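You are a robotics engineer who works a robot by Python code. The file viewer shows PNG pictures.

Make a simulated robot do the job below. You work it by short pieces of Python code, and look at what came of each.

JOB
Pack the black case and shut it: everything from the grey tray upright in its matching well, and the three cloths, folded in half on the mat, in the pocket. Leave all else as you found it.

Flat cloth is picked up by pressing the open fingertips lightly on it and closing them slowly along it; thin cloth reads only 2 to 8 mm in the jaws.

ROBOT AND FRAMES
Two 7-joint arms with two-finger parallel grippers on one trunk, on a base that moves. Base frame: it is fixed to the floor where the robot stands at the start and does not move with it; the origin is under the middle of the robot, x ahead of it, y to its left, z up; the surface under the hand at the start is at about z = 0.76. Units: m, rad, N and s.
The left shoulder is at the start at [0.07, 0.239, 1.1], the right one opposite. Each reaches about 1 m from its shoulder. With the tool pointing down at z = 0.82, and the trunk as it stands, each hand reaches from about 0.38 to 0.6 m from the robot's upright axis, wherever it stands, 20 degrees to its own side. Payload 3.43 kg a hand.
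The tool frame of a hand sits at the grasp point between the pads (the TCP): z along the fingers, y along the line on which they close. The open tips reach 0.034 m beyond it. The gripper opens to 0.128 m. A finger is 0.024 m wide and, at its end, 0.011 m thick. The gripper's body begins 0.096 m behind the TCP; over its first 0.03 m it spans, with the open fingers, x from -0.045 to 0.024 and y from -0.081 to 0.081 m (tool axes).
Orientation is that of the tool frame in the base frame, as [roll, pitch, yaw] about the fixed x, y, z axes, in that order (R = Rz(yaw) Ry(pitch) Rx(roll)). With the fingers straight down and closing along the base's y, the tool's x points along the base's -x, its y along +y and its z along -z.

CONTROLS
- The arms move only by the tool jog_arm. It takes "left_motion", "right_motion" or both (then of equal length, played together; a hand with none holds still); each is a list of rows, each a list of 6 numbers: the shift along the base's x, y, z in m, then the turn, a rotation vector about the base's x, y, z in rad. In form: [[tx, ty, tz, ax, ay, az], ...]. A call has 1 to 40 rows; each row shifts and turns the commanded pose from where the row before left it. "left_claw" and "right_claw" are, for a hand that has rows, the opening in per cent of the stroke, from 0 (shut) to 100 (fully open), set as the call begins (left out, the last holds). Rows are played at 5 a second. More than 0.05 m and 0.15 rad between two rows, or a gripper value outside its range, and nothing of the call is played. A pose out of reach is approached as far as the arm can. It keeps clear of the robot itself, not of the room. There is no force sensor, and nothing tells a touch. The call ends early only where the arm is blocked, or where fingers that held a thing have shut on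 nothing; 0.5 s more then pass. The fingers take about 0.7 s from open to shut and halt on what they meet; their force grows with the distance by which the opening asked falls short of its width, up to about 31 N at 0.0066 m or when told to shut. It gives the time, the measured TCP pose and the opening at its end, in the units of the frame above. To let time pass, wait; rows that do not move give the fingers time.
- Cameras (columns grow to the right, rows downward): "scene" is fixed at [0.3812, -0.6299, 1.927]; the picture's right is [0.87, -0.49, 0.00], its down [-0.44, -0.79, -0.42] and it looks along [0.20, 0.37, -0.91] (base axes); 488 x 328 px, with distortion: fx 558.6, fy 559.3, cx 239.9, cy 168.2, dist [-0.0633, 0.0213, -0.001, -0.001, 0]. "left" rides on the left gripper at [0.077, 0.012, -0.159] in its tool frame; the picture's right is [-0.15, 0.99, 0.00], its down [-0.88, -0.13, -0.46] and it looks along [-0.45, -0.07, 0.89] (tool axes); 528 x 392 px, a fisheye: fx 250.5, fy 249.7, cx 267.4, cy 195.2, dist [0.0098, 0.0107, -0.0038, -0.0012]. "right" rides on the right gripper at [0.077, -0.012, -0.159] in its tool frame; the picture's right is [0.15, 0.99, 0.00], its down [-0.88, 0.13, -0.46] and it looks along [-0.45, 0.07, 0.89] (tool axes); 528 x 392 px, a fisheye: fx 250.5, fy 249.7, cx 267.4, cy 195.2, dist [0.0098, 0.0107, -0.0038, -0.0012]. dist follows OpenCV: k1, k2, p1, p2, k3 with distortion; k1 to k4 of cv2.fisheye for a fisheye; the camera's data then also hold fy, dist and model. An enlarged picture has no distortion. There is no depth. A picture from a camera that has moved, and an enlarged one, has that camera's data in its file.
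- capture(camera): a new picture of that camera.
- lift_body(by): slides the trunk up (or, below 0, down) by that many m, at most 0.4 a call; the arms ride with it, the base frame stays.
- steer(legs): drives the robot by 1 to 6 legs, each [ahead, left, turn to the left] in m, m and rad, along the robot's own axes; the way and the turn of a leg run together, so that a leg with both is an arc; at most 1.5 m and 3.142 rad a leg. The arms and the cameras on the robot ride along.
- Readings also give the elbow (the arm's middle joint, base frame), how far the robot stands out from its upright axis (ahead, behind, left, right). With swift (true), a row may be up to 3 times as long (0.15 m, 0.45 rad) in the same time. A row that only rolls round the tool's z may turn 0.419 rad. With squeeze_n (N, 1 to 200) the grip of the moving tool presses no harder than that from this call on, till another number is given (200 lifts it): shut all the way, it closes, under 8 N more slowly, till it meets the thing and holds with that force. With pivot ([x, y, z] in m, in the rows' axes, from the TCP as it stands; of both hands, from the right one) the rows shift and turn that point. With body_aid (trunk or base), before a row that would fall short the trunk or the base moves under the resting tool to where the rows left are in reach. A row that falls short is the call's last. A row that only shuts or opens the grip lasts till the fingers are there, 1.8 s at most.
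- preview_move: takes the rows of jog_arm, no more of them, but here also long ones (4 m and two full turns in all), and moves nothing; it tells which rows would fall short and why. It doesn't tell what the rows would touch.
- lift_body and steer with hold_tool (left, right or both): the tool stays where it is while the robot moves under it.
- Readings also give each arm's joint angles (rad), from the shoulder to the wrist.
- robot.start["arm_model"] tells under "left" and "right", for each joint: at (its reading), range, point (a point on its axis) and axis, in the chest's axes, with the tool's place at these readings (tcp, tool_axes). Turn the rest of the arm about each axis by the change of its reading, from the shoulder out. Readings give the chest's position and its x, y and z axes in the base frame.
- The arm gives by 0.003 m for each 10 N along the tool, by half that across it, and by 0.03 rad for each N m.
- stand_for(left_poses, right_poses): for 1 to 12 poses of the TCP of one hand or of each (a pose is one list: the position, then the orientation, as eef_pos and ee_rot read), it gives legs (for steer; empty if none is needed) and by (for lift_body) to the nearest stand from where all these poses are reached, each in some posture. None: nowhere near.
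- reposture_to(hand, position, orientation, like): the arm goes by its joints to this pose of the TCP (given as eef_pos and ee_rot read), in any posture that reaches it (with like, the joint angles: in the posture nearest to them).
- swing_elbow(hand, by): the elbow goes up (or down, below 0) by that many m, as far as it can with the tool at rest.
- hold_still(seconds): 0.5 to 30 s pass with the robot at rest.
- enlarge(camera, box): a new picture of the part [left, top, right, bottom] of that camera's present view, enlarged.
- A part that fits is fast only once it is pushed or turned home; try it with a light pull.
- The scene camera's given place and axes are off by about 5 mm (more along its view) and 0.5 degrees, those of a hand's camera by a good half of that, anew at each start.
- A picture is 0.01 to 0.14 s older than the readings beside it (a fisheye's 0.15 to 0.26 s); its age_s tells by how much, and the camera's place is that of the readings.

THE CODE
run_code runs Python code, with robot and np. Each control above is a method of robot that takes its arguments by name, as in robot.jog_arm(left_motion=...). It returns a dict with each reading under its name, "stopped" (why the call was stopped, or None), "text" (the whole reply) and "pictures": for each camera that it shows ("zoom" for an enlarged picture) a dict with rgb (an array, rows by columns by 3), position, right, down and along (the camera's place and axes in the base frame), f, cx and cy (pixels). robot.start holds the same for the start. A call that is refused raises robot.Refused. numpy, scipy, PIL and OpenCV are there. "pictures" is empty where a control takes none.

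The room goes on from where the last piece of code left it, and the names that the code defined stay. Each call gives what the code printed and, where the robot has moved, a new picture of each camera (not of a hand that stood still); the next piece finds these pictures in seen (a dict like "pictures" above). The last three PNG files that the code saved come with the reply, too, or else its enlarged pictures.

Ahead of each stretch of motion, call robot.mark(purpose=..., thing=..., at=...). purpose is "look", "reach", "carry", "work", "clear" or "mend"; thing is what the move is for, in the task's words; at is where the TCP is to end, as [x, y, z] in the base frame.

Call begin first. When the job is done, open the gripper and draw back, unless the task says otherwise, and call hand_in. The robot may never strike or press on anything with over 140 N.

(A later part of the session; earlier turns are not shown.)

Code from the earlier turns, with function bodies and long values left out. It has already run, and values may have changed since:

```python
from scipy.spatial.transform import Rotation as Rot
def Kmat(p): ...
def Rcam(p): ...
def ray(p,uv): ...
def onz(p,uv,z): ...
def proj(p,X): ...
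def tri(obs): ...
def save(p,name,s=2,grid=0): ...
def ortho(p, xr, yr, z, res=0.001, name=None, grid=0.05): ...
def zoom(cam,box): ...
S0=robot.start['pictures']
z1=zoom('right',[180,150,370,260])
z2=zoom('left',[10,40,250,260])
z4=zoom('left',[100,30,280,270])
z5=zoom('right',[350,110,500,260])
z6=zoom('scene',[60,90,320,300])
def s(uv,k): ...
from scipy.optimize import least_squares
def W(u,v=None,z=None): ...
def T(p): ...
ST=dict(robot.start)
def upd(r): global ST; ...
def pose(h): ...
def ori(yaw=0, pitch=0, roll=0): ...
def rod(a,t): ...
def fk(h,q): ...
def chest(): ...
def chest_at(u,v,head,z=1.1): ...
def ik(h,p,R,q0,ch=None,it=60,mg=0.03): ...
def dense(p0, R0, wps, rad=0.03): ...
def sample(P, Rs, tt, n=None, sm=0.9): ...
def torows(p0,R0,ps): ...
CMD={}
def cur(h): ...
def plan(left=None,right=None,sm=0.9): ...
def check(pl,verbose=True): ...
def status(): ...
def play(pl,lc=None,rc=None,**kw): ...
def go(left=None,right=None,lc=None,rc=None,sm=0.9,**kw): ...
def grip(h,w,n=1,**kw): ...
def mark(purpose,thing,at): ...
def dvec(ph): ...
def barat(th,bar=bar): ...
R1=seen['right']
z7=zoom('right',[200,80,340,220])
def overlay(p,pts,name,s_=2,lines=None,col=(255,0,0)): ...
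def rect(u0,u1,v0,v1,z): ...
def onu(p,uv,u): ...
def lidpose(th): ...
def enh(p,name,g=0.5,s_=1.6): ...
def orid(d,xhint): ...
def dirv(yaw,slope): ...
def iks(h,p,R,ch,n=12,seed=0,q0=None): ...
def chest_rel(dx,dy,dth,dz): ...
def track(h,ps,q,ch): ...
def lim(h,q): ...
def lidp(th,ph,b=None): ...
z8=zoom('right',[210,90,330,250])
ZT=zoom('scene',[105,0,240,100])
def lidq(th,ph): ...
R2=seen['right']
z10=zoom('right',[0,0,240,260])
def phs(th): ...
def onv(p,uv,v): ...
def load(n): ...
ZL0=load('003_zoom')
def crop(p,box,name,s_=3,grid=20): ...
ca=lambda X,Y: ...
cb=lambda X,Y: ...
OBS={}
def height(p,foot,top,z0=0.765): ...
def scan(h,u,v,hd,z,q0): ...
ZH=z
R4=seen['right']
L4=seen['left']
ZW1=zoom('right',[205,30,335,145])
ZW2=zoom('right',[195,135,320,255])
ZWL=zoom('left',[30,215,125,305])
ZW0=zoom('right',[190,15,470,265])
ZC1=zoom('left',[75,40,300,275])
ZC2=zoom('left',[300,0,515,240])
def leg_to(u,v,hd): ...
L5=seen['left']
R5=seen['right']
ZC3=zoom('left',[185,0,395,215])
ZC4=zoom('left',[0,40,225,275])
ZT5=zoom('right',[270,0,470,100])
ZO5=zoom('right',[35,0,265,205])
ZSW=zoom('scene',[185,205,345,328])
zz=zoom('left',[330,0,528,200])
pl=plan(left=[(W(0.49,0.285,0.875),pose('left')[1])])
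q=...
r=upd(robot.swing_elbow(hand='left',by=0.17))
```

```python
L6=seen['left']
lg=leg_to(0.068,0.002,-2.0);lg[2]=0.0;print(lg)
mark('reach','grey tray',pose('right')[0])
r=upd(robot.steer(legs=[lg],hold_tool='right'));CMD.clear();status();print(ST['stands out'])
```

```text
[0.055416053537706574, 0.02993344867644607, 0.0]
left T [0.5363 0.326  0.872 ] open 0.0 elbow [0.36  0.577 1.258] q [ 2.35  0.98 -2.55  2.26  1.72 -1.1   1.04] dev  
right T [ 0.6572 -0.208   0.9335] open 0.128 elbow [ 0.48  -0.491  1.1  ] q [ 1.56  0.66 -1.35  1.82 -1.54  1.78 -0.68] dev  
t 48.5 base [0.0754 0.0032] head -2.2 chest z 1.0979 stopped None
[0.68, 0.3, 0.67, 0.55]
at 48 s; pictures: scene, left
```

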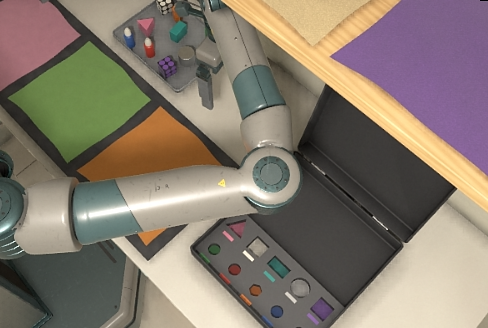

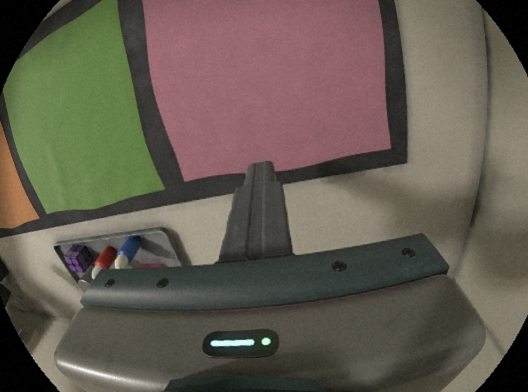

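```python
L7=seen['left']
def camof(p):
    if np.linalg.norm(np.array(p['position'])-[0.3812,-0.6299,1.927])<1e-3: return 'scene'
    return p['cam']
for p in (z1,z5,z7,z8,z10,ZW0,ZW1,ZW2,ZT5,ZO5,R1,R2,R4,R5,ZH,S0['right']): p['cam']='right'
for p in (z2,z4,ZL0,ZWL,ZC1,ZC2,ZC3,ZC4,L4,L5,L6,L7,S0['left']): p['cam']='left'
CAL={c:np.zeros(6) for c in('scene','left','right')}
def cal(p,C=None):
    if p.get('calibrated'): return p
    c=(C or CAL)[camof(p)];Rm=Rcam(p);U,_,Vt=np.linalg.svd(Rm);Rm=U@Vt;R2_=Rm@Rot.from_rotvec(c[3:]).as_matrix()
    q=dict(p);q['position']=np.array(p['position'])+Rm@c[:3];q['right'],q['down'],q['along']=R2_.T;q['calibrated']=True;return q
O={}
def add(k,p,xy,sc_=1): O.setdefault(k,[]).append((p,np.array(s(xy,sc_))))
for k,l in {'oFR':[(z4,(610,445),1.6),(z6,(616,259),2),(z10,(353,257),1.7)],'mFR':[(z4,(606,494),1.6),(z6,(661,254),2),(z10,(409,321),1.7)],
 'oNR':[(z5,(157,294),1.6),(z6,(353,483),2),(z2,(332,229),1)],'oNL':[(z5,(632,240),1.6),(z6,(136,250),2),(z2,(496,123),1)],'oFL':[(z5,(480,619),1.6),(z6,(397,51),2)],
 'mNR':[(z5,(107,264),1.6),(z6,(359,528),2),(z2,(310,224),1)],'gNR':[(z5,(692,226),1.6),(z6,(107,228),2)],'gFR':[(z5,(526,610),1.6),(z6,(369,32),2),(ZL0,ca(91,181),1)]}.items():
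    for a in l: add(k,*a)
for p,sc_,d in [(ZW1,2,{'wpNL':(724,230),'wpA':(942,451),'wpNR':(664,569),'wwNL':(613,694),'wwFL':(822,729),'wwFR':(776,938),'wwNR':(579,907)}),
 (ZW2,2,{'wtNL':(710,109),'wtFL':(875,133),'wtFR':(818,402),'wtNR':(662,379),'wuNL':(562,786),'wuFL':(756,808),'wuFR':(722,961),'wuNR':(536,939)}),
 (ZSW,2.2,{'wpNL':(308,112),'wpA':(427,82),'wpNR':(394,194),'wwNL':(425,242),'wwFL':(492,177),'wwFR':(562,243),'wwNR':(494,310),'wtNL':(545,340),'wtFL':(594,292),'wtFR':(685,380),'wtNR':(636,429),'wuNL':(798,606),'wuFL':(865,534),'wuFR':(941,607),'wuNR':(873,679)}),
 (ZWL,2,{'wuNL':(470,591),'wuFL':(541,640),'wuFR':(485,662),'wuNR':(414,614),'wtNL':(699,510),'wtFL':(747,549),'wtFR':(670,580),'wtNR':(621,541),'wwNR':(729,485),'wwNL':(793,459),'wpNR':(841,450)}),
 (z10,1.7,{'wpNL':(178,338),'wpA':(302,420),'wpNR':(222,441),'wwNL':(228,480),'wwFL':(311,490),'wwFR':(328,548),'wwNR':(254,543),'wtNL':(279,575),'wtFL':(331,577),'wtFR':(351,636),'wtNR':(302,637),'wuNL':(339,730),'wuFL':(388,723),'wuFR':(400,755),'wuNR':(352,764)}),
 (ZT5,2,{'teal0':(524,299),'teal1':(569,178),'teal2':(711,223),'teal3':(659,347),'purple0':(121,404),'purple1':(186,262),'purple2':(280,346),'purple3':(207,474),'yellow':(500,656),'green':(685,585),'orange':(955,30),'grey':(343,515)})]:
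    for k,xy in d.items(): add(k,p,xy,sc_)
for k in ['teal0','teal1','teal2','teal3','purple0','purple1','purple2','purple3','yellow','green','orange','grey']:
    for p,uv in OBS[k]: add(k,p,uv)
def bundle(O,verbose=True,extra=None):
    global CAL
    ks=[k for k in O if len(O[k])>1];cams=['scene','left','right']
    X0=np.array([tri([(cal(p),uv) for p,uv in O[k]])[0] for k in ks])
    views={}
    for i,k in enumerate(ks):
        for p,uv in O[k]: views.setdefault(id(p),(p,[],[]));views[id(p)][1].append(i);views[id(p)][2].append(uv)
    vs=[(p,np.array(ii),ray(dict(p,right=[1,0,0],down=[0,1,0],along=[0,0,1]),np.array(uv))) for p,ii,uv in views.values()]
    pk=sorted({tuple(np.round(p['position'],3)) for p,_,_ in vs if camof(p)!='scene'})
    sg={'scene':[.005,.005,.008,.009,.009,.009],'left':[.003]*3+[.0055]*3,'right':[.003]*3+[.0055]*3}
    def f(x,split=False):
        C={c:x[6*i:6*i+6] for i,c in enumerate(cams)};E=x[18:18+6*len(pk)].reshape(-1,6);X=x[18+6*len(pk):].reshape(-1,3);res=[]
        for p,ii,d in vs:
            Cc=C
            if camof(p)!='scene': Cc={camof(p):C[camof(p)]+E[pk.index(tuple(np.round(p['position'],3)))]}
            q=cal(p,Cc);c=(X[ii]-q['position'])@Rcam(q);dist=np.linalg.norm(c,axis=1)[:,None];e=(c/dist-d)
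            res.append(e*dist*1000 if split else (e/(0.0005 if camof(p)=='scene' else 0.0012)).ravel())
        if split: return res
        return np.concatenate(res+[C[c]/sg[c] for c in cams]+[(E/np.array([.0005]*3+[.001]*3)).ravel()]+([extra(C)] if extra else []))
    sol=least_squares(f,np.r_[np.concatenate([CAL[c] for c in cams]),np.zeros(6*len(pk)),X0.ravel()],loss='soft_l1',f_scale=2,x_scale=1e-3)
    x=sol.x;CAL={c:x[6*i:6*i+6].copy() for i,c in enumerate(cams)}
    if verbose:
        sd=np.sqrt(np.diag(np.linalg.inv(sol.jac.T@sol.jac)))
        for i,c in enumerate(cams):print(c,(CAL[c][:3]*1000).round(1),np.degrees(CAL[c][3:]).round(2),'sd',(sd[6*i:6*i+3]*1000).round(1),np.degrees(sd[6*i+3:6*i+6]).round(2))
        print('res mm',[(camof(p)[0],round(float(np.linalg.norm(e,axis=1).mean()),2),round(float(np.linalg.norm(e,axis=1).max()),1)) for (p,_,_),e in zip(vs,f(x,True))])
        print('pose adj',np.abs(x[18:18+6*len(pk)].reshape(-1,6)).max(0)*1000)
    return dict(zip(ks,x[18+6*len(pk):].reshape(-1,3)))
PT=bundle(O)
for k,v in PT.items():print(k,T(v).round(4))
```

```text
scene [  1.    0.1 -12.7] [ 0.18  0.34 -0.34] sd [4.  3.5 3. ] [0.15 0.18 0.11]
left [ 0.1  1.  -3.9] [0.08 0.42 0.33] sd [1.7 1.8 1.4] [0.18 0.13 0.1 ]
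right [0.7 2.7 0.1] [-0.15 -0.1  -0.32] sd [1.  1.1 1.1] [0.12 0.12 0.13]
res mm [('l', 0.16, 0.3), ('s', 0.35, 0.7), ('r', 0.81, 2.1), ('r', 0.34, 0.5), ('l', 0.33, 0.5), ('l', 0.42, 1.1), ('r', 0.26, 0.3), ('s', 0.36, 0.8), ('l', 0.33, 0.7), ('r', 0.38, 0.6), ('r', 0.19, 0.4), ('s', 0.54, 1.1)]
pose adj [0.1551 0.0539 0.1108 0.1487 0.2722 0.2688]
oFR [ 0.5552 -0.3312  0.7718]
mFR [ 0.5832 -0.3499  0.7671]
oNR [ 0.3044 -0.3235  0.7693]
oNL [ 0.3076 -0.0739  0.7674]
oFL [ 0.5591 -0.0808  0.7686]
mNR [ 0.2857 -0.3501  0.7658]
gNR [ 0.3038 -0.0433  0.7661]
gFR [ 0.5556 -0.0519  0.768 ]
wpNL [ 0.4587 -0.4134  0.7804]
wpA [ 0.499  -0.4374  0.7823]
wpNR [ 0.4582 -0.4606  0.7838]
wwNL [ 0.4534 -0.4813  0.7838]
wwFL [ 0.4896 -0.4809  0.7846]
wwFR [ 0.4893 -0.5172  0.7841]
wwNR [ 0.4535 -0.5174  0.7831]
wtNL [ 0.4583 -0.538   0.784 ]
wtFL [ 0.4843 -0.5381  0.7838]
wtFR [ 0.4842 -0.5843  0.7834]
wtNR [ 0.4578 -0.5838  0.7834]
wuNL [ 0.4533 -0.6668  0.7833]
wuFL [ 0.4886 -0.6673  0.7829]
wuFR [ 0.4886 -0.7033  0.783 ]
wuNR [ 0.453  -0.7023  0.7834]
teal0 [0.7185 0.0327 0.7971]
teal1 [0.7144 0.0548 0.7971]
teal2 [0.7544 0.0611 0.7992]
teal3 [0.7593 0.0385 0.799 ]
purple0 [ 0.6249 -0.0279  0.7955]
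purple1 [0.6287 0.0026 0.7981]
purple2 [ 0.661  -0.0018  0.7986]
purple3 [ 0.6554 -0.0348  0.8022]
yellow [ 0.7564 -0.0427  0.819 ]
green [ 0.7938 -0.0097  0.8211]
orange [0.7732 0.0906 0.8204]
grey [ 0.6989 -0.0252  0.797 ]
at 48 s; pictures: none, as the robot has not moved
```

```python
print('wall',T(onz(cal(ZT5),[s((1056,158),2),s((700,660),2),s((440,1056),2)],0.762)))
print('wall scene',T(onz(cal(ZT),[s((650,2),2),s((975,265),2)],0.762)))
def toolframe(p):
    # nominal tool pose of a hand-camera picture
    sgn=1 if p['cam']=='right' else -1
    p0=S0[p['cam']];tp=np.array(robot.start[p['cam']+'_eef_pos']);tR=Rot.from_euler('xyz',robot.start[p['cam']+'_ee_rot']).as_matrix()
    Rc=tR.T@Rcam(p0);pc=np.array([0.077,-0.012*sgn,-0.159])
    U,_,Vt=np.linalg.svd(Rcam(p)@Rc.T);Rt=U@Vt
    return np.array(p['position'])-Rt@pc,Rt
print(toolframe(R5),pose('right'))
tp,tR=toolframe(R2);zz=cal(load('061_zoom'))
for uv in [(487,338),(432,397),(476,311),(184,232),(240,240),(380,205),(478,262),(455,278)]:
    d=tR.T@ray(zz,s(uv,2))[0];o=tR.T@(zz['position']-tp)
    print(uv,[ (o+d*(y-o[1])/d[1]).round(3).tolist() for y in(-0.025,0.025,-0.1,0.1)])
zf1=zoom('right',[150,130,210,190]);zf2=zoom('right',[325,155,385,215])
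for p in(zf1,zf2):p['cam']='right'
def fingers(p,op):
    tp,tR=toolframe(p);L=[]
    for sg in(1,-1):
        y=sg*op/2;L.append(np.array([[0.012,y,0.0],[0.012,y,0.034],[-0.012,y,0.034],[-0.012,y,0]])@tR.T+tp);L.append(np.array([[0.012,y,0.034],[0.012,y+sg*0.011,0.034],[0.012,y+sg*0.011,0.014]])@tR.T+tp)
    return L
overlay(cal(zf1),None,'a.png',1.4,fingers(zf1,0.128));overlay(cal(zf2),None,'b.png',1.4,fingers(zf2,0.128));overlay(cal(ZH),None,'c.png',1.6,fingers(ZH,0.0251))
```

```text
wall [[ 0.8532  0.1345  0.762 ]
 [ 0.8515  0.0037  0.762 ]
 [ 0.8582 -0.1548  0.762 ]]
wall scene [[ 0.8547  0.1044  0.762 ]
 [ 0.8553 -0.0859  0.762 ]]
(array([ 0.6899, -0.0186,  0.9334]), array([[-0.4922,  0.8705,  0.0035],
       [ 0.8705,  0.4922,  0.001 ],
       [-0.0009,  0.0035, -1.    ]])) (array([ 0.6891, -0.0188,  0.9335]), Rotation.from_matrix(array([[-0.4918,  0.8707,  0.0041],
                            [ 0.8707,  0.4918,  0.    ],
                            [-0.002 ,  0.0036, -1.    ]])))
(487, 338) [[-0.036, -0.025, -0.051], [-0.047, 0.025, -0.113], [-0.019, -0.1, 0.043], [-0.064, 0.1, -0.207]]
(432, 397) [[-0.043, -0.025, -0.117], [-0.054, 0.025, -0.174], [-0.027, -0.1, -0.033], [-0.07, 0.1, -0.258]]
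(476, 311) [[-0.02, -0.025, -0.039], [-0.033, 0.025, -0.103], [-0.001, -0.1, 0.056], [-0.052, 0.1, -0.199]]
(184, 232) [[0.107, -0.025, -0.157], [0.082, 0.025, -0.209], [0.144, -0.1, -0.078], [0.044, 0.1, -0.288]]
(240, 240) [[0.087, -0.025, -0.131], [0.064, 0.025, -0.186], [0.122, -0.1, -0.049], [0.029, 0.1, -0.269]]
(380, 205) [[0.064, -0.025, -0.026], [0.043, 0.025, -0.091], [0.096, -0.1, 0.071], [0.012, 0.1, -0.189]]
(478, 262) [[0.003, -0.025, -0.004], [-0.012, 0.025, -0.071], [0.026, -0.1, 0.096], [-0.035, 0.1, -0.172]]
(455, 278) [[0.003, -0.025, -0.03], [-0.012, 0.025, -0.095], [0.025, -0.1, 0.067], [-0.035, 0.1, -0.192]]
at 48 s; pictures: a.png, b.png, c.png
```

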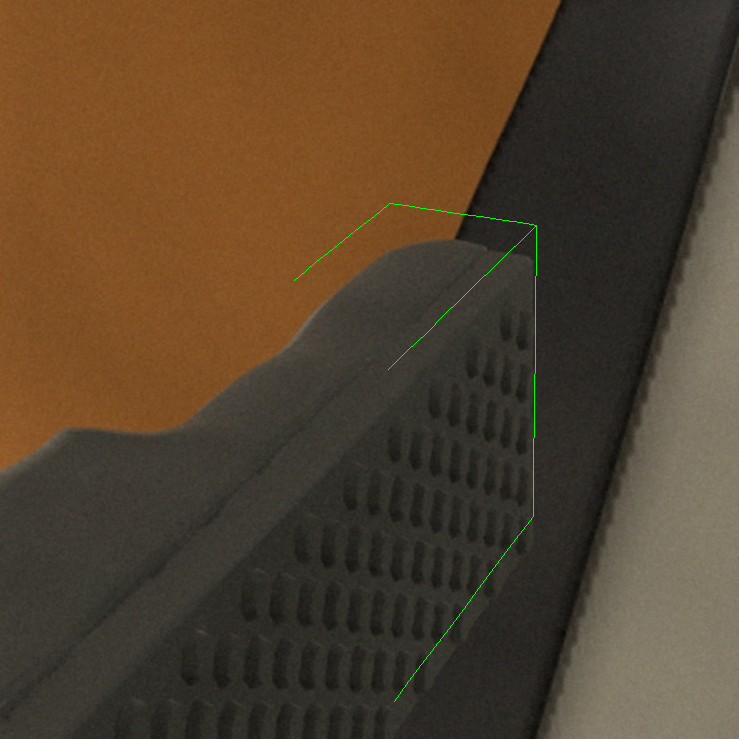

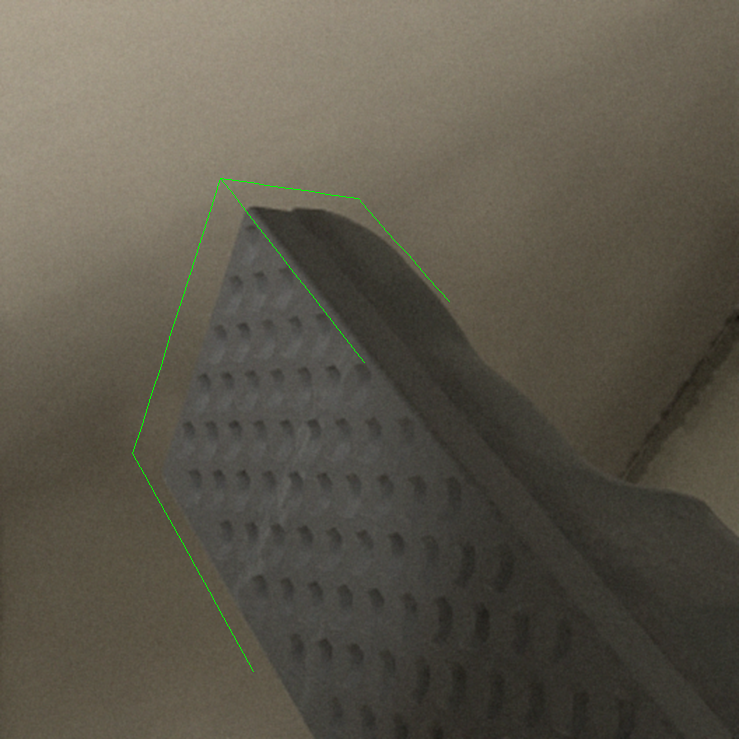

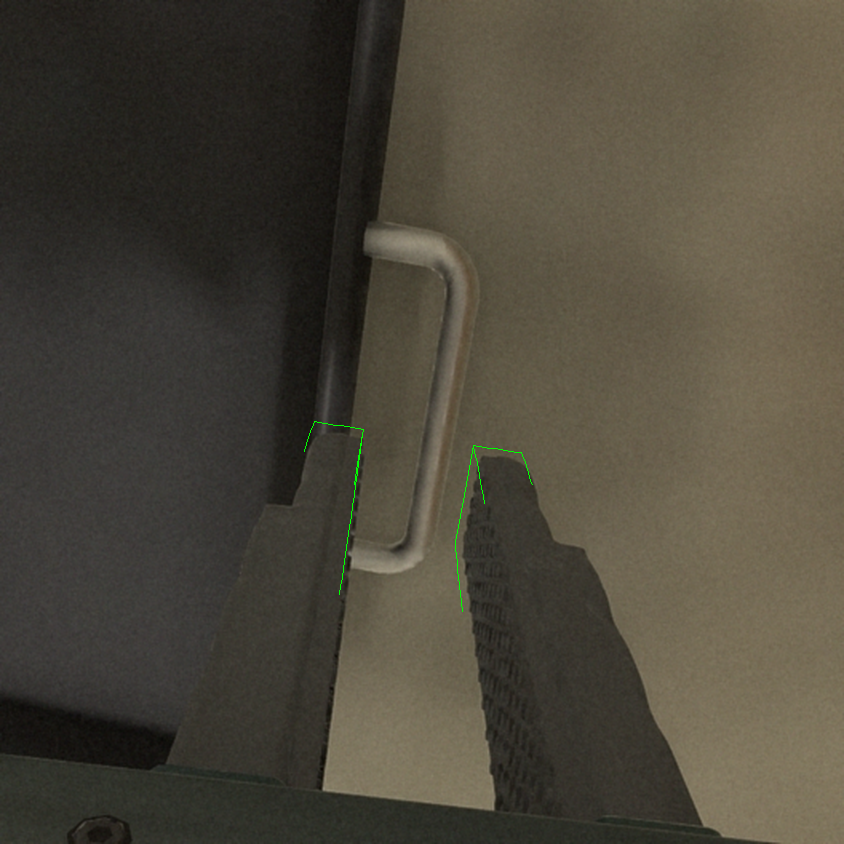

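```python
FO=[(zf1,s((531,257),1.4),(1,-1),0.128),(zf1,s((531,547),1.4),(-1,-1),0.128),(zf2,s((248,207),1.4),(1,1),0.128),(zf2,s((163,474),1.4),(-1,1),0.128),
    (ZH,s((362,437),1.6),(1,-1),0.0251),(ZH,s((481,457),1.6),(1,1),0.0251),(ZH,s((465,552),1.6),(-1,1),0.0251)]
FOd=[(p,toolframe(p),ray(dict(p,right=[1,0,0],down=[0,1,0],along=[0,0,1]),uv)[0],sg,op) for p,uv,sg,op in FO]
def fing_res(C,info=False):
    # pad half width w, offset dy, tip z solved linearly with priors
    Am=[];b=[]
    for p,(tp,tR),d,sg,op in FOd:
        q=cal(p,C);dd=tR.T@Rcam(q)@d;o=tR.T@(q['position']-tp);M=np.eye(3)-np.outer(dd,dd)
        X0=np.array([0.012*sg[0],sg[1]*op/2,0.034]);J=np.diag([sg[0],sg[1],1.])
        Am.append(M@J/0.0003);b.append(-M@(X0-o)/0.0003)
    Am.append(np.diag([1/.001,1/.001,1/.001]));b.append(np.zeros(3))
    Am=np.vstack(Am);b=np.concatenate(b);x=np.linalg.lstsq(Am,b,rcond=None)[0]
    if info:print('pad adj mm',x*1000,'res',((Am@x-b)*0.3).round(2))
    return Am@x-b
PT=bundle(O,extra=fing_res);fing_res(CAL,True)
for k,v in PT.items():print(k,T(v).round(4))
```

```text
scene [  0.2   0.6 -11.8] [ 0.22  0.31 -0.33] sd [4.  3.3 2.8] [0.15 0.18 0.1 ]
left [ 0.9 -0.2 -4.1] [0.09 0.46 0.34] sd [1.4 1.6 1.3] [0.18 0.12 0.1 ]
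right [-0.7  1.1 -0.7] [-0.14 -0.02 -0.2 ] sd [0.5 0.6 0.8] [0.12 0.11 0.1 ]
res mm [('l', 0.15, 0.3), ('s', 0.37, 1.0), ('r', 0.79, 2.4), ('r', 0.34, 0.7), ('l', 0.39, 0.6), ('l', 0.42, 1.1), ('r', 0.28, 0.4), ('s', 0.36, 0.8), ('l', 0.31, 0.6), ('r', 0.38, 0.7), ('r', 0.2, 0.5), ('s', 0.56, 1.1)]
pose adj [0.383  0.4622 0.3024 0.2794 0.6398 1.0167]
pad adj mm [-0.1178  1.1154 -1.2293] res [ 0.21  0.07  0.09  0.35 -0.16  0.12 -0.1  -0.01 -0.03 -0.5  -0.18 -0.16 -0.28  0.03 -0.09  0.25  0.34  0.04  0.22 -0.32  0.14 -0.04  0.33 -0.37]
oFR [ 0.5546 -0.3297  0.7713]
mFR [ 0.5825 -0.3484  0.7667]
oNR [ 0.3036 -0.3221  0.7684]
oNL [ 0.3069 -0.0725  0.7674]
oFL [ 0.558  -0.0802  0.7698]
mNR [ 0.2848 -0.3487  0.7647]
gNR [ 0.3029 -0.0425  0.767 ]
gFR [ 0.5546 -0.051   0.7689]
wpNL [ 0.4583 -0.4115  0.7786]
wpA [ 0.4987 -0.4356  0.7808]
wpNR [ 0.4576 -0.459   0.7832]
wwNL [ 0.4528 -0.4796  0.7832]
wwFL [ 0.4891 -0.4793  0.7837]
wwFR [ 0.4887 -0.5156  0.7833]
wwNR [ 0.4528 -0.5158  0.7824]
wtNL [ 0.4576 -0.5364  0.7834]
wtFL [ 0.4837 -0.5365  0.7832]
wtFR [ 0.4835 -0.5827  0.7828]
wtNR [ 0.4572 -0.5821  0.7828]
wuNL [ 0.4526 -0.6653  0.7826]
wuFL [ 0.4879 -0.6657  0.7823]
wuFR [ 0.4878 -0.7017  0.7824]
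wuNR [ 0.4523 -0.7007  0.7827]
teal0 [0.7174 0.0338 0.7975]
teal1 [0.7133 0.056  0.7974]
teal2 [0.7535 0.0624 0.7993]
teal3 [0.7583 0.0397 0.7992]
purple0 [ 0.6238 -0.0268  0.7961]
purple1 [0.6276 0.0037 0.7987]
purple2 [ 0.6599 -0.0008  0.7992]
purple3 [ 0.6543 -0.0337  0.8028]
yellow [ 0.7551 -0.0416  0.8196]
green [ 0.7927 -0.0085  0.8214]
orange [0.7724 0.0921 0.8204]
grey [ 0.6977 -0.0241  0.7977]
at 48 s; pictures: none, as the robot has not moved
```

```python
ZF=0.783
def zof(p,uv,xy):
    d=ray(p,uv)[0];o=np.array(p['position']);t=((xy[:2]-o[:2])@d[:2])/(d[:2]@d[:2]);return (o+t*d)[2]
print('floor',zof(cal(ZW2),s((720,907),2),PT['wuFR']),zof(cal(ZW2),s((809,361),2),PT['wtFR']),zof(cal(ZW1),s((765,918),2),PT['wwFR']))
def circ(P):
    Am=np.c_[2*P[:,:2],np.ones(len(P))];x=np.linalg.lstsq(Am,(P[:,:2]**2).sum(1),rcond=None)[0];return x[:2],np.sqrt(x[2]+x[0]**2+x[1]**2)
WL={}
def pts(p,l,k,z): return T(onz(cal(p),[s(a,k) for a in l],z))
for k,p,l in [('green',ZW1,[(335,241),(254,340),(342,441),(424,345),(278,268),(400,412),(402,272),(277,410)]),('red',ZW1,[(300,674),(224,752),(303,837),(379,758),(247,697),(357,813),(357,697),(246,812)]),
   ('blue',ZW2,[(298,470),(222,536),(302,606),(378,540),(246,488),(355,588),(354,490),(245,585)]),('yellow',ZW2,[(270,771),(201,826),(275,888),(345,832),(221,789),(324,872),(322,788),(223,870)]),
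   ('grey',ZW2,[(700,482),(577,590),(698,696),(823,592),(615,512),(785,668),(788,516),(612,665)])]:
    c,r_=circ(pts(p,l,2,ZF));WL[k]=c;print(k,c,2*r_)
for k,p,l in [('orange',ZW2,[(294,117),(382,128),(420,209),(369,275),(282,263),(244,185)]),('pink',ZW1,[(724,230),(942,451),(664,569)]),('white',ZW1,[(613,694),(822,729),(776,938),(579,907)]),
   ('teal',ZW2,[(710,109),(875,133),(818,402),(662,379)]),('purple',ZW2,[(562,786),(756,808),(722,961),(536,939)])]:
    P=pts(p,l,2,ZF);WL[k]=P.mean(0)[:2];E=np.roll(P,-1,0)-P;print(k,WL[k],np.linalg.norm(E,axis=1),np.degrees(np.arctan2(E[:,1],E[:,0])).round(1))
print('row angle',np.degrees(np.arctan2(*(WL['green']-WL['yellow']))),np.degrees(np.arctan2(*(WL['pink']-WL['purple']))))
print('foam back edge',pts(ZW1,[(1047,232)],2,ZF),pts(ZW2,[(796,1022)],2,ZF),'front-left',pts(ZW1,[(170,68)],2,ZF))
for k,l in {'purple':[(121,404),(186,262),(280,346),(207,474)],'teal':[(524,299),(569,178),(711,223),(659,347)]}.items():
    P=pts(ZT5,l,2,0.798);E=np.roll(P,-1,0)-P;print(k,P.mean(0),np.linalg.norm(E,axis=1),np.degrees(np.arctan2(E[:,1],E[:,0])).round(1))
```

```text
floor 0.7656287285979817 0.765304905506148 0.7675443684983285
green [ 0.4006 -0.4354] 0.026858863894833655
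red [ 0.4006 -0.4975] 0.02685080547662102
blue [ 0.3999 -0.6212] 0.026664333868739478
yellow [ 0.3996 -0.6831] 0.026592919370881776
grey [ 0.4698 -0.6215] 0.0429091352271745
orange [ 0.4001 -0.5593] [0.0137 0.0142 0.0141 0.014  0.0139 0.014 ] [   1.1  -59.4 -119.7 -179.9  119.6   60. ]
pink [ 0.4707 -0.4357] [0.0472 0.0472 0.0473] [ -30.4 -150.2   89.8]
white [ 0.4704 -0.4977] [0.0366 0.0361 0.0363 0.0361] [ -0.4 -90.  179.7  90.4]
teal [ 0.47   -0.5596] [0.0261 0.0463 0.0264 0.046 ] [  0.  -90.  179.3  89.8]
purple [ 0.4695 -0.6832] [0.0362 0.0362 0.0362 0.0358] [  0.6 -90.1 179.9  89.8]
row angle 0.23143227496720734 0.2923616707250898
foam back edge [ 0.5061 -0.405   0.783 ] [ 0.5045 -0.7141  0.783 ] front-left [ 0.3725 -0.4046  0.783 ]
purple [ 0.6414 -0.0135  0.798 ] [0.032  0.0327 0.0319 0.0308] [ 83.4  -7.4 -99.9 172.8]
teal [0.7358 0.0484 0.798 ] [0.0225 0.0416 0.0239 0.0422] [ 100.5   11.3  -78.  -170.6]
at 48 s; pictures: none, as the robot has not moved
```

```python
mark('reach','purple cube',W(0.6414,-0.0135,0.82))
pl=plan(right=[(W(0.645,-0.06,0.905),ori(-15)),(W(0.6414,-0.0135,0.868),ori(-7.6))]);check(pl)
r=play(pl,rc=0.05);status()
def rz(box,cam='right'):
    p=zoom(cam,box);p['cam']=cam;return p
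ZA=rz([200,90,340,230]);ZB=rz([300,110,460,260])
save(ZA,'a.png',2,50);save(ZB,'b.png',2,50)
```

```text
right 12 rows; ikerr 0.0002 q [ 1.48  0.27 -1.43  1.71 -1.64  1.69 -1.62] elbow end [ 0.549 -0.337  1.065] max [ 0.549 -0.337  1.099] wrist max [ 0.656 -0.014  1.169]
every row is in reach
left T [0.5362 0.3263 0.872 ] open 0.0 elbow [0.36  0.577 1.258] q [ 2.36  0.98 -2.55  2.26  1.72 -1.1   1.04] dev  
right T [ 0.641  -0.013   0.8679] open 0.0498 elbow [ 0.55  -0.339  1.077] q [ 1.52  0.27 -1.47  1.72 -1.61  1.66 -1.61] dev [-0.4  0.5 -0.1] 0.005
t 51.4 base [0.0754 0.0032] head -2.2 chest z 1.0975 stopped None
at 51 s; pictures: scene, right, a.png, b.png
```

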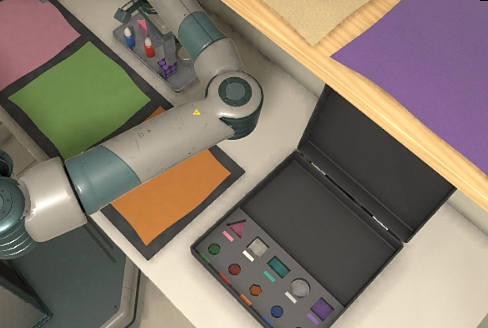

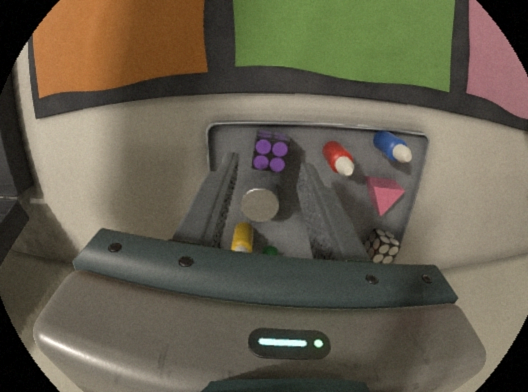

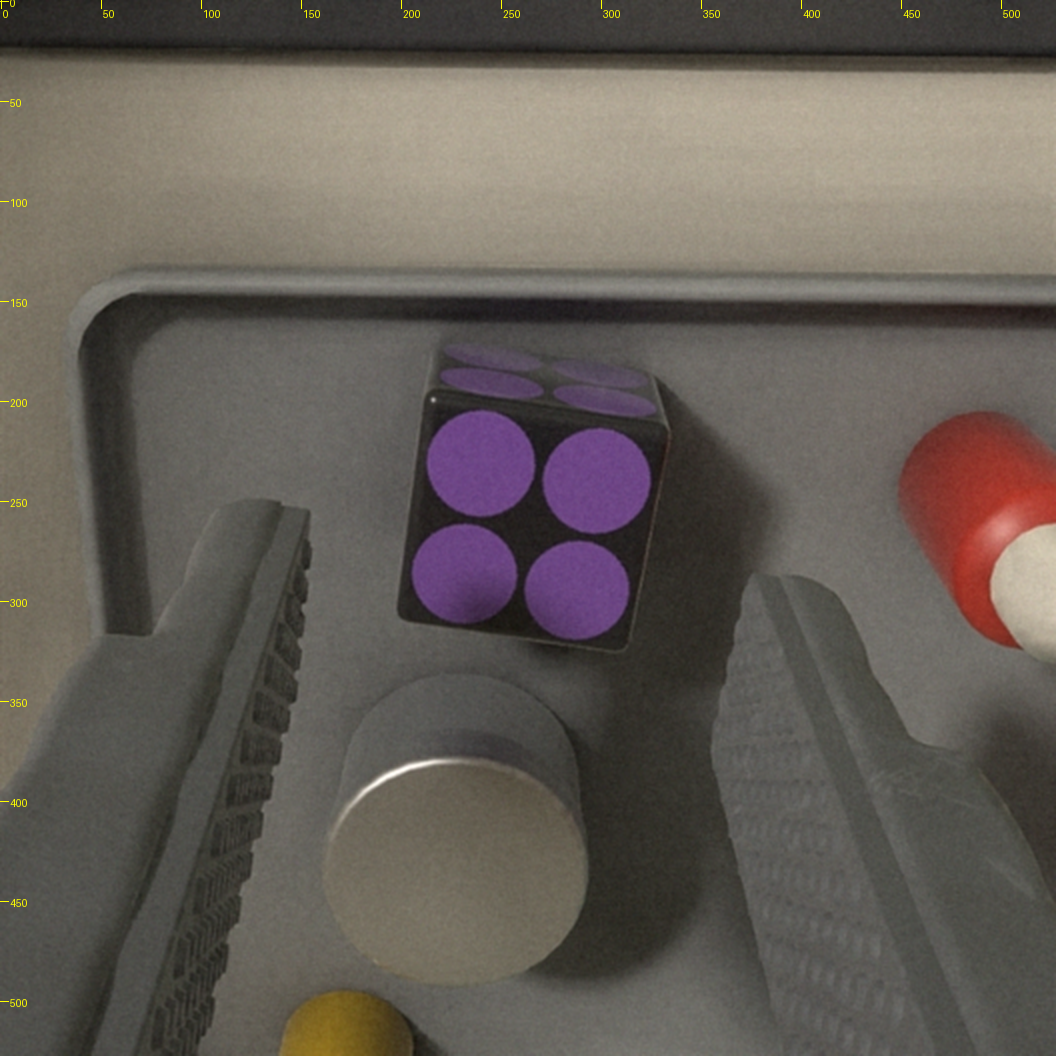

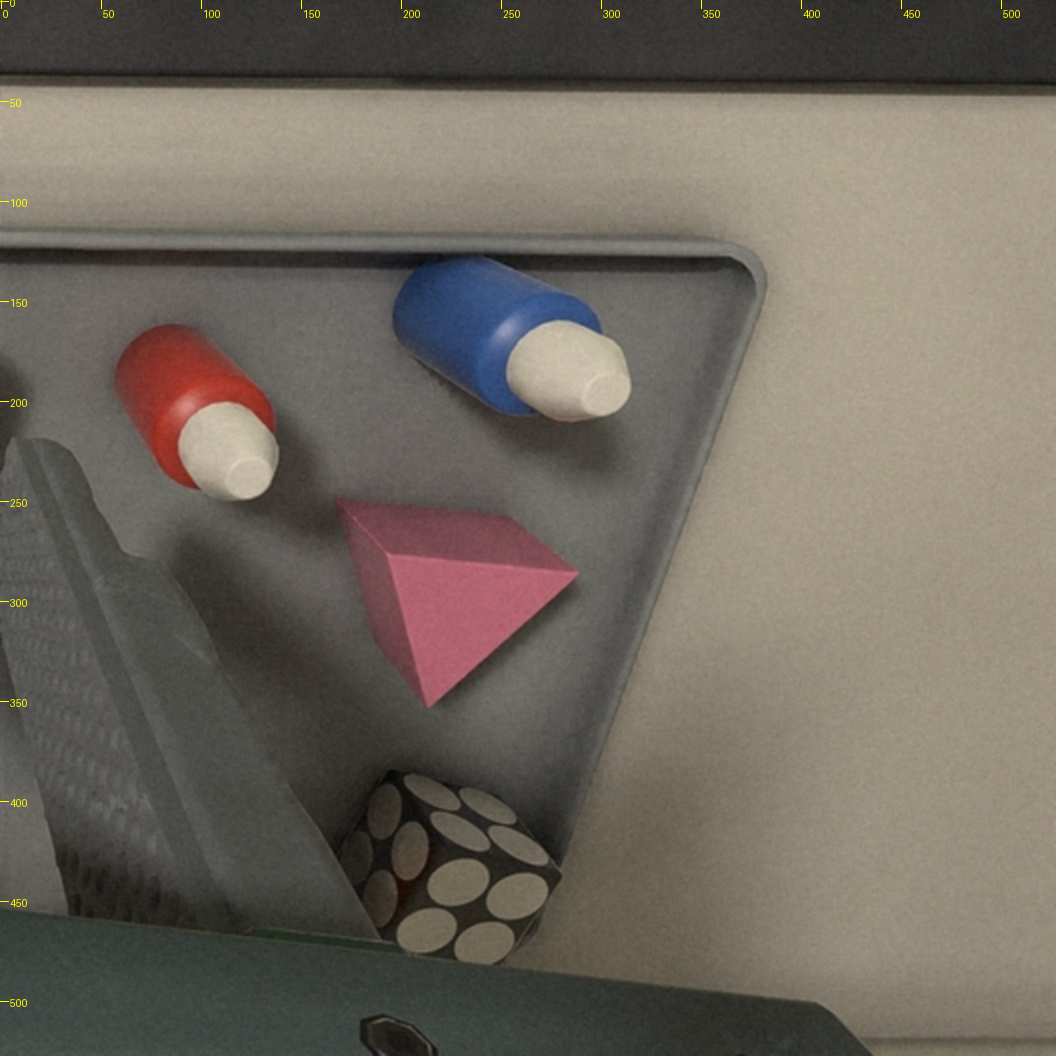

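```python
for k,a,b,c in [('pdNR',(481,463),(159,388),(474,570)),('pdNL',(597,481),(193,318),(443,534)),('pdFR',(464,573),(204,426),(520,543)),('pdFL',(577,590),(239,359),(490,508))]:
    add(k,ZA,a,2);add(k,ZT5,b,2);add(k,ZT,cb(*c))
for k in('purple0','purple1','purple2','purple3'):O.pop(k)
add('grey',ZA,(457,871),2)
for k,xy in {'red':(249,478),'blue':(605,393),'pink0':(388,553),'pink1':(579,574),'pink2':(429,708),'pink0b':(334,498)}.items():
    add(k,ZB,xy,2)
    for p,uv in OBS[k]: add(k,p,uv)
for k,a,b in [('wdNR',(457,882),(866,587)),('wdNL',(517,896),(921,580)),('wdFR',(427,930),(847,638)),('wdFL',(484,943),(902,630))]:
    add(k,ZB,a,2);add(k,ZL0,ca(*b))
add('wdNR',ZT,cb(449,32));add('wdFR',ZT,cb(496,12))
PT=bundle(O,extra=fing_res);fing_res(CAL,True)
for k,v in PT.items():
    if k[0]!='w' or k[1]=='d':print(k,T(v).round(4))
print([T(PT[k]).round(4) for k in('wuNL','wuFR','wwNL','wwFR')])
```

```text
scene [ -0.3   2.1 -11. ] [ 0.27  0.3  -0.47] sd [3.7 3.2 2.5] [0.14 0.16 0.08]
left [ 1.4 -0.3 -4.3] [0.23 0.36 0.13] sd [1.2 1.5 1.2] [0.18 0.1  0.09]
right [-0.6  0.9 -0.9] [-0.17 -0.04 -0.25] sd [0.4 0.5 0.8] [0.1  0.11 0.08]
res mm [('l', 0.12, 0.2), ('s', 0.39, 1.0), ('r', 0.81, 2.3), ('r', 0.3, 0.6), ('l', 0.32, 0.5), ('l', 0.38, 1.1), ('r', 0.29, 0.4), ('s', 0.39, 0.9), ('l', 0.32, 0.6), ('r', 0.38, 0.7), ('r', 0.24, 0.5), ('s', 0.52, 1.1), ('r', 0.08, 0.1), ('r', 0.13, 0.3)]
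pose adj [0.7372 0.8307 0.3194 0.8932 0.8531 1.2827]
pad adj mm [-0.0956  1.18   -1.1111] res [ 0.23  0.16  0.12  0.38 -0.08  0.15 -0.16  0.   -0.05 -0.56 -0.18 -0.18 -0.28  0.03 -0.09  0.24  0.43  0.02  0.2  -0.25  0.13 -0.03  0.35 -0.33]
oFR [ 0.5537 -0.3299  0.7719]
mFR [ 0.5816 -0.3485  0.7672]
oNR [ 0.3027 -0.3231  0.7698]
oNL [ 0.3056 -0.074   0.7687]
oFL [ 0.5563 -0.0809  0.7708]
mNR [ 0.2841 -0.3497  0.7662]
gNR [ 0.3015 -0.0442  0.7684]
gFR [ 0.5527 -0.052   0.7702]
teal0 [0.7184 0.0379 0.7913]
teal1 [0.7143 0.0605 0.7912]
teal2 [0.7558 0.0683 0.7913]
teal3 [0.7605 0.0449 0.7916]
yellow [ 0.7557 -0.0395  0.8158]
green [ 0.794  -0.0056  0.8169]
orange [0.7748 0.0981 0.8133]
grey [ 0.6977 -0.022   0.7939]
pdNR [ 0.6319 -0.0192  0.7967]
pdNL [ 0.634  -0.0032  0.7968]
pdFR [ 0.6479 -0.0213  0.7966]
pdFL [ 0.6501 -0.0053  0.7963]
red [0.6442 0.0586 0.8236]
blue [0.6265 0.1167 0.8253]
pink0 [0.6727 0.1023 0.7934]
pink1 [0.6771 0.1451 0.7923]
pink2 [0.7131 0.1222 0.7901]
pink0b [0.6718 0.1006 0.7652]
wdNR [0.7612 0.1392 0.794 ]
wdNL [0.767  0.1568 0.792 ]
wdFR [0.7779 0.1363 0.7927]
wdFL [0.7826 0.1526 0.7922]
[array([ 0.4524, -0.6652,  0.7831]), array([ 0.4876, -0.7016,  0.783 ]), array([ 0.4524, -0.4797,  0.7833]), array([ 0.4883, -0.5157,  0.7835])]
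at 51 s; pictures: none, as the robot has not moved
```

```python
r=go(right=[(W(0.641,-0.0125,0.8195),ori(-7.5),0.03)])
r=grip('right',0,squeeze_n=12);status()
G0=pose('right')
ZG=rz([215,110,325,220]);save(ZG,'a.png',2,50)
```

```text
left T [0.5362 0.3263 0.872 ] open 0.0 elbow [0.36  0.577 1.258] q [ 2.36  0.98 -2.55  2.26  1.72 -1.1   1.04] dev  
right T [ 0.6407 -0.0122  0.8198] open 0.0335 elbow [ 0.547 -0.339  1.049] q [ 1.45  0.27 -1.52  1.71 -1.69  1.61 -1.61] dev [-0.3  0.3  0.3] 0.002
t 53.7 base [0.0754 0.0032] head -2.2 chest z 1.0975 stopped None
at 54 s; pictures: scene, right, a.png
```

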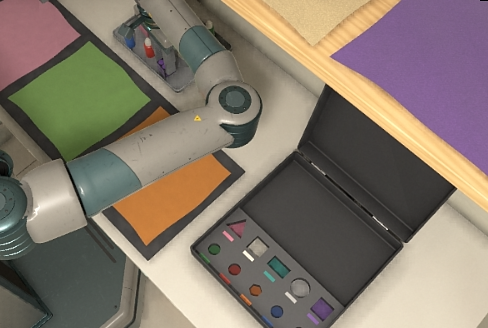

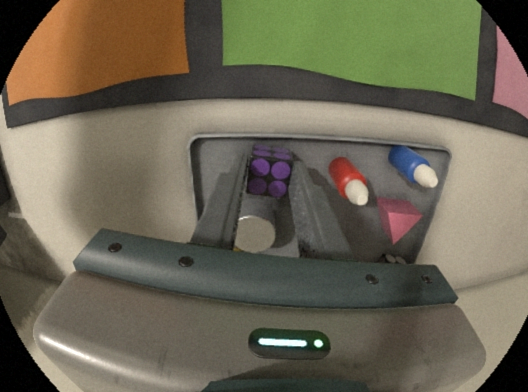

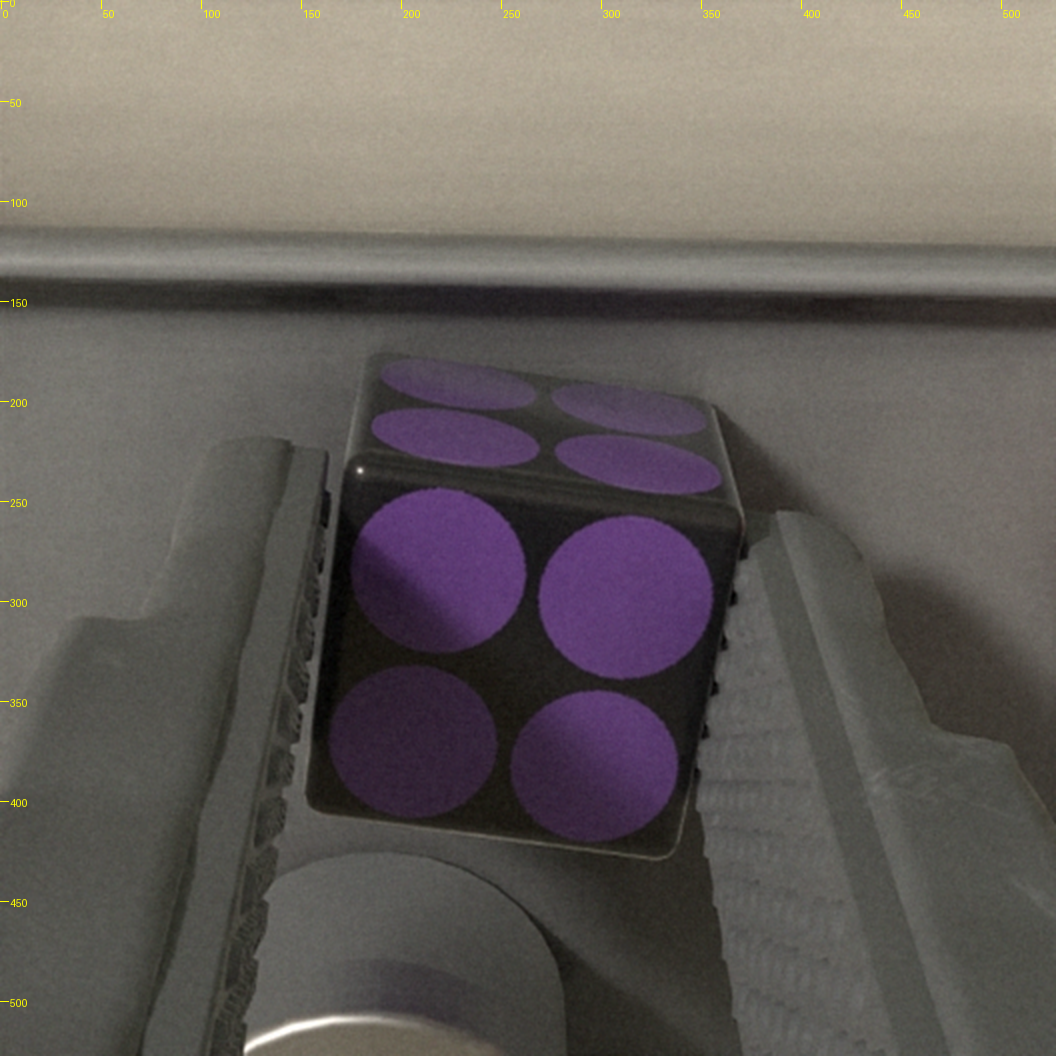

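```python
r=upd(robot.capture(camera='right'));print(r['text'][:600]); print({k:v for k,v in r.items() if 'open' in k})
ZG=rz([215,110,325,220]);save(ZG,'a.png',2,50)
```

```text
taken
{}
at 54 s; pictures: a.png
```

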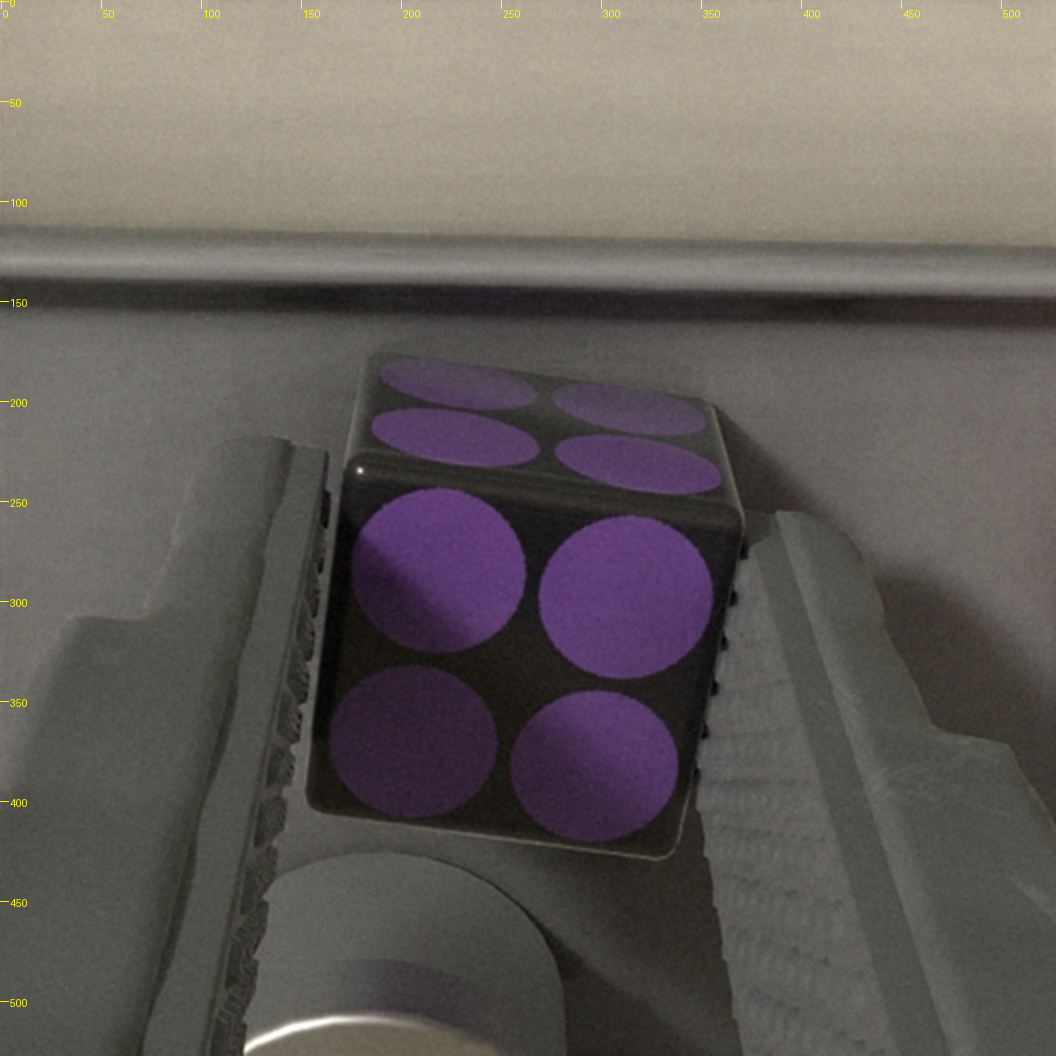

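```python
def intool(p,l,k,zt):
    q=cal(p);tp,tR=toolframe(p);d=ray(q,[s(a,k) for a in l])@tR;o=tR.T@(q['position']-tp);return o+d*((zt-o[2])/d[:,2])[:,None]
P=intool(ZG,[(439,570),(626,597),(594,765),(413,741)],2,0.8198-0.797);print(P,P.mean(0))
def carry_wp(w,zh,yaw=-90,zc=0.878,R=None):
    p,R0=cur('right');t=T(p);R=ori(yaw) if R is None else R
    dxy=np.array([w[0]-t[0],w[1]-t[1],0]);e=dxy/np.linalg.norm(dxy)
    return [(W(t[0],t[1],zc-0.015),R0,0.035),(W(np.array([t[0],t[1],zc])+0.04*e),R0,0.045),(W(np.array([w[0],w[1],zc])-0.04*e),R,0.048),(W(w[0],w[1],zh),R,0.025)]
mark('carry','purple cube',W(*WL['purple'],0.821))
pl=plan(right=carry_wp(WL['purple'],0.846));check(pl)
r=play(pl);status()
ZP=rz([215,110,325,220]);save(ZP,'a.png',2,50)
ZP2=rz([170,0,330,130]);save(ZP2,'b.png',2,50)
```

```text
[[ 0.0061 -0.0075  0.0228]
 [ 0.0061  0.0087  0.0228]
 [-0.0102  0.0088  0.0228]
 [-0.0103 -0.0075  0.0228]] [-0.0021  0.0006  0.0228]
right 19 rows; ikerr 0.0001 q [ 1.4   1.61 -1.46  1.69 -1.57  1.51 -1.53] elbow end [ 0.132 -0.665  1.101] max [ 0.548 -0.337  1.102] wrist max [ 0.641 -0.013  1.114]
every row is in reach
left T [0.5361 0.3247 0.8726] open 0.0 elbow [0.362 0.577 1.258] q [ 2.35  0.98 -2.55  2.26  1.72 -1.1   1.03] dev  
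right T [ 0.4699 -0.683   0.8461] open 0.0333 elbow [ 0.129 -0.67   1.103] q [ 1.3   1.62 -1.35  1.71 -1.57  1.51 -1.51] dev [0.4 0.2 0.1] 0.001
t 58.8 base [0.0754 0.0032] head -2.2 chest z 1.0992 stopped None
at 59 s; pictures: scene, right, a.png, b.png
```

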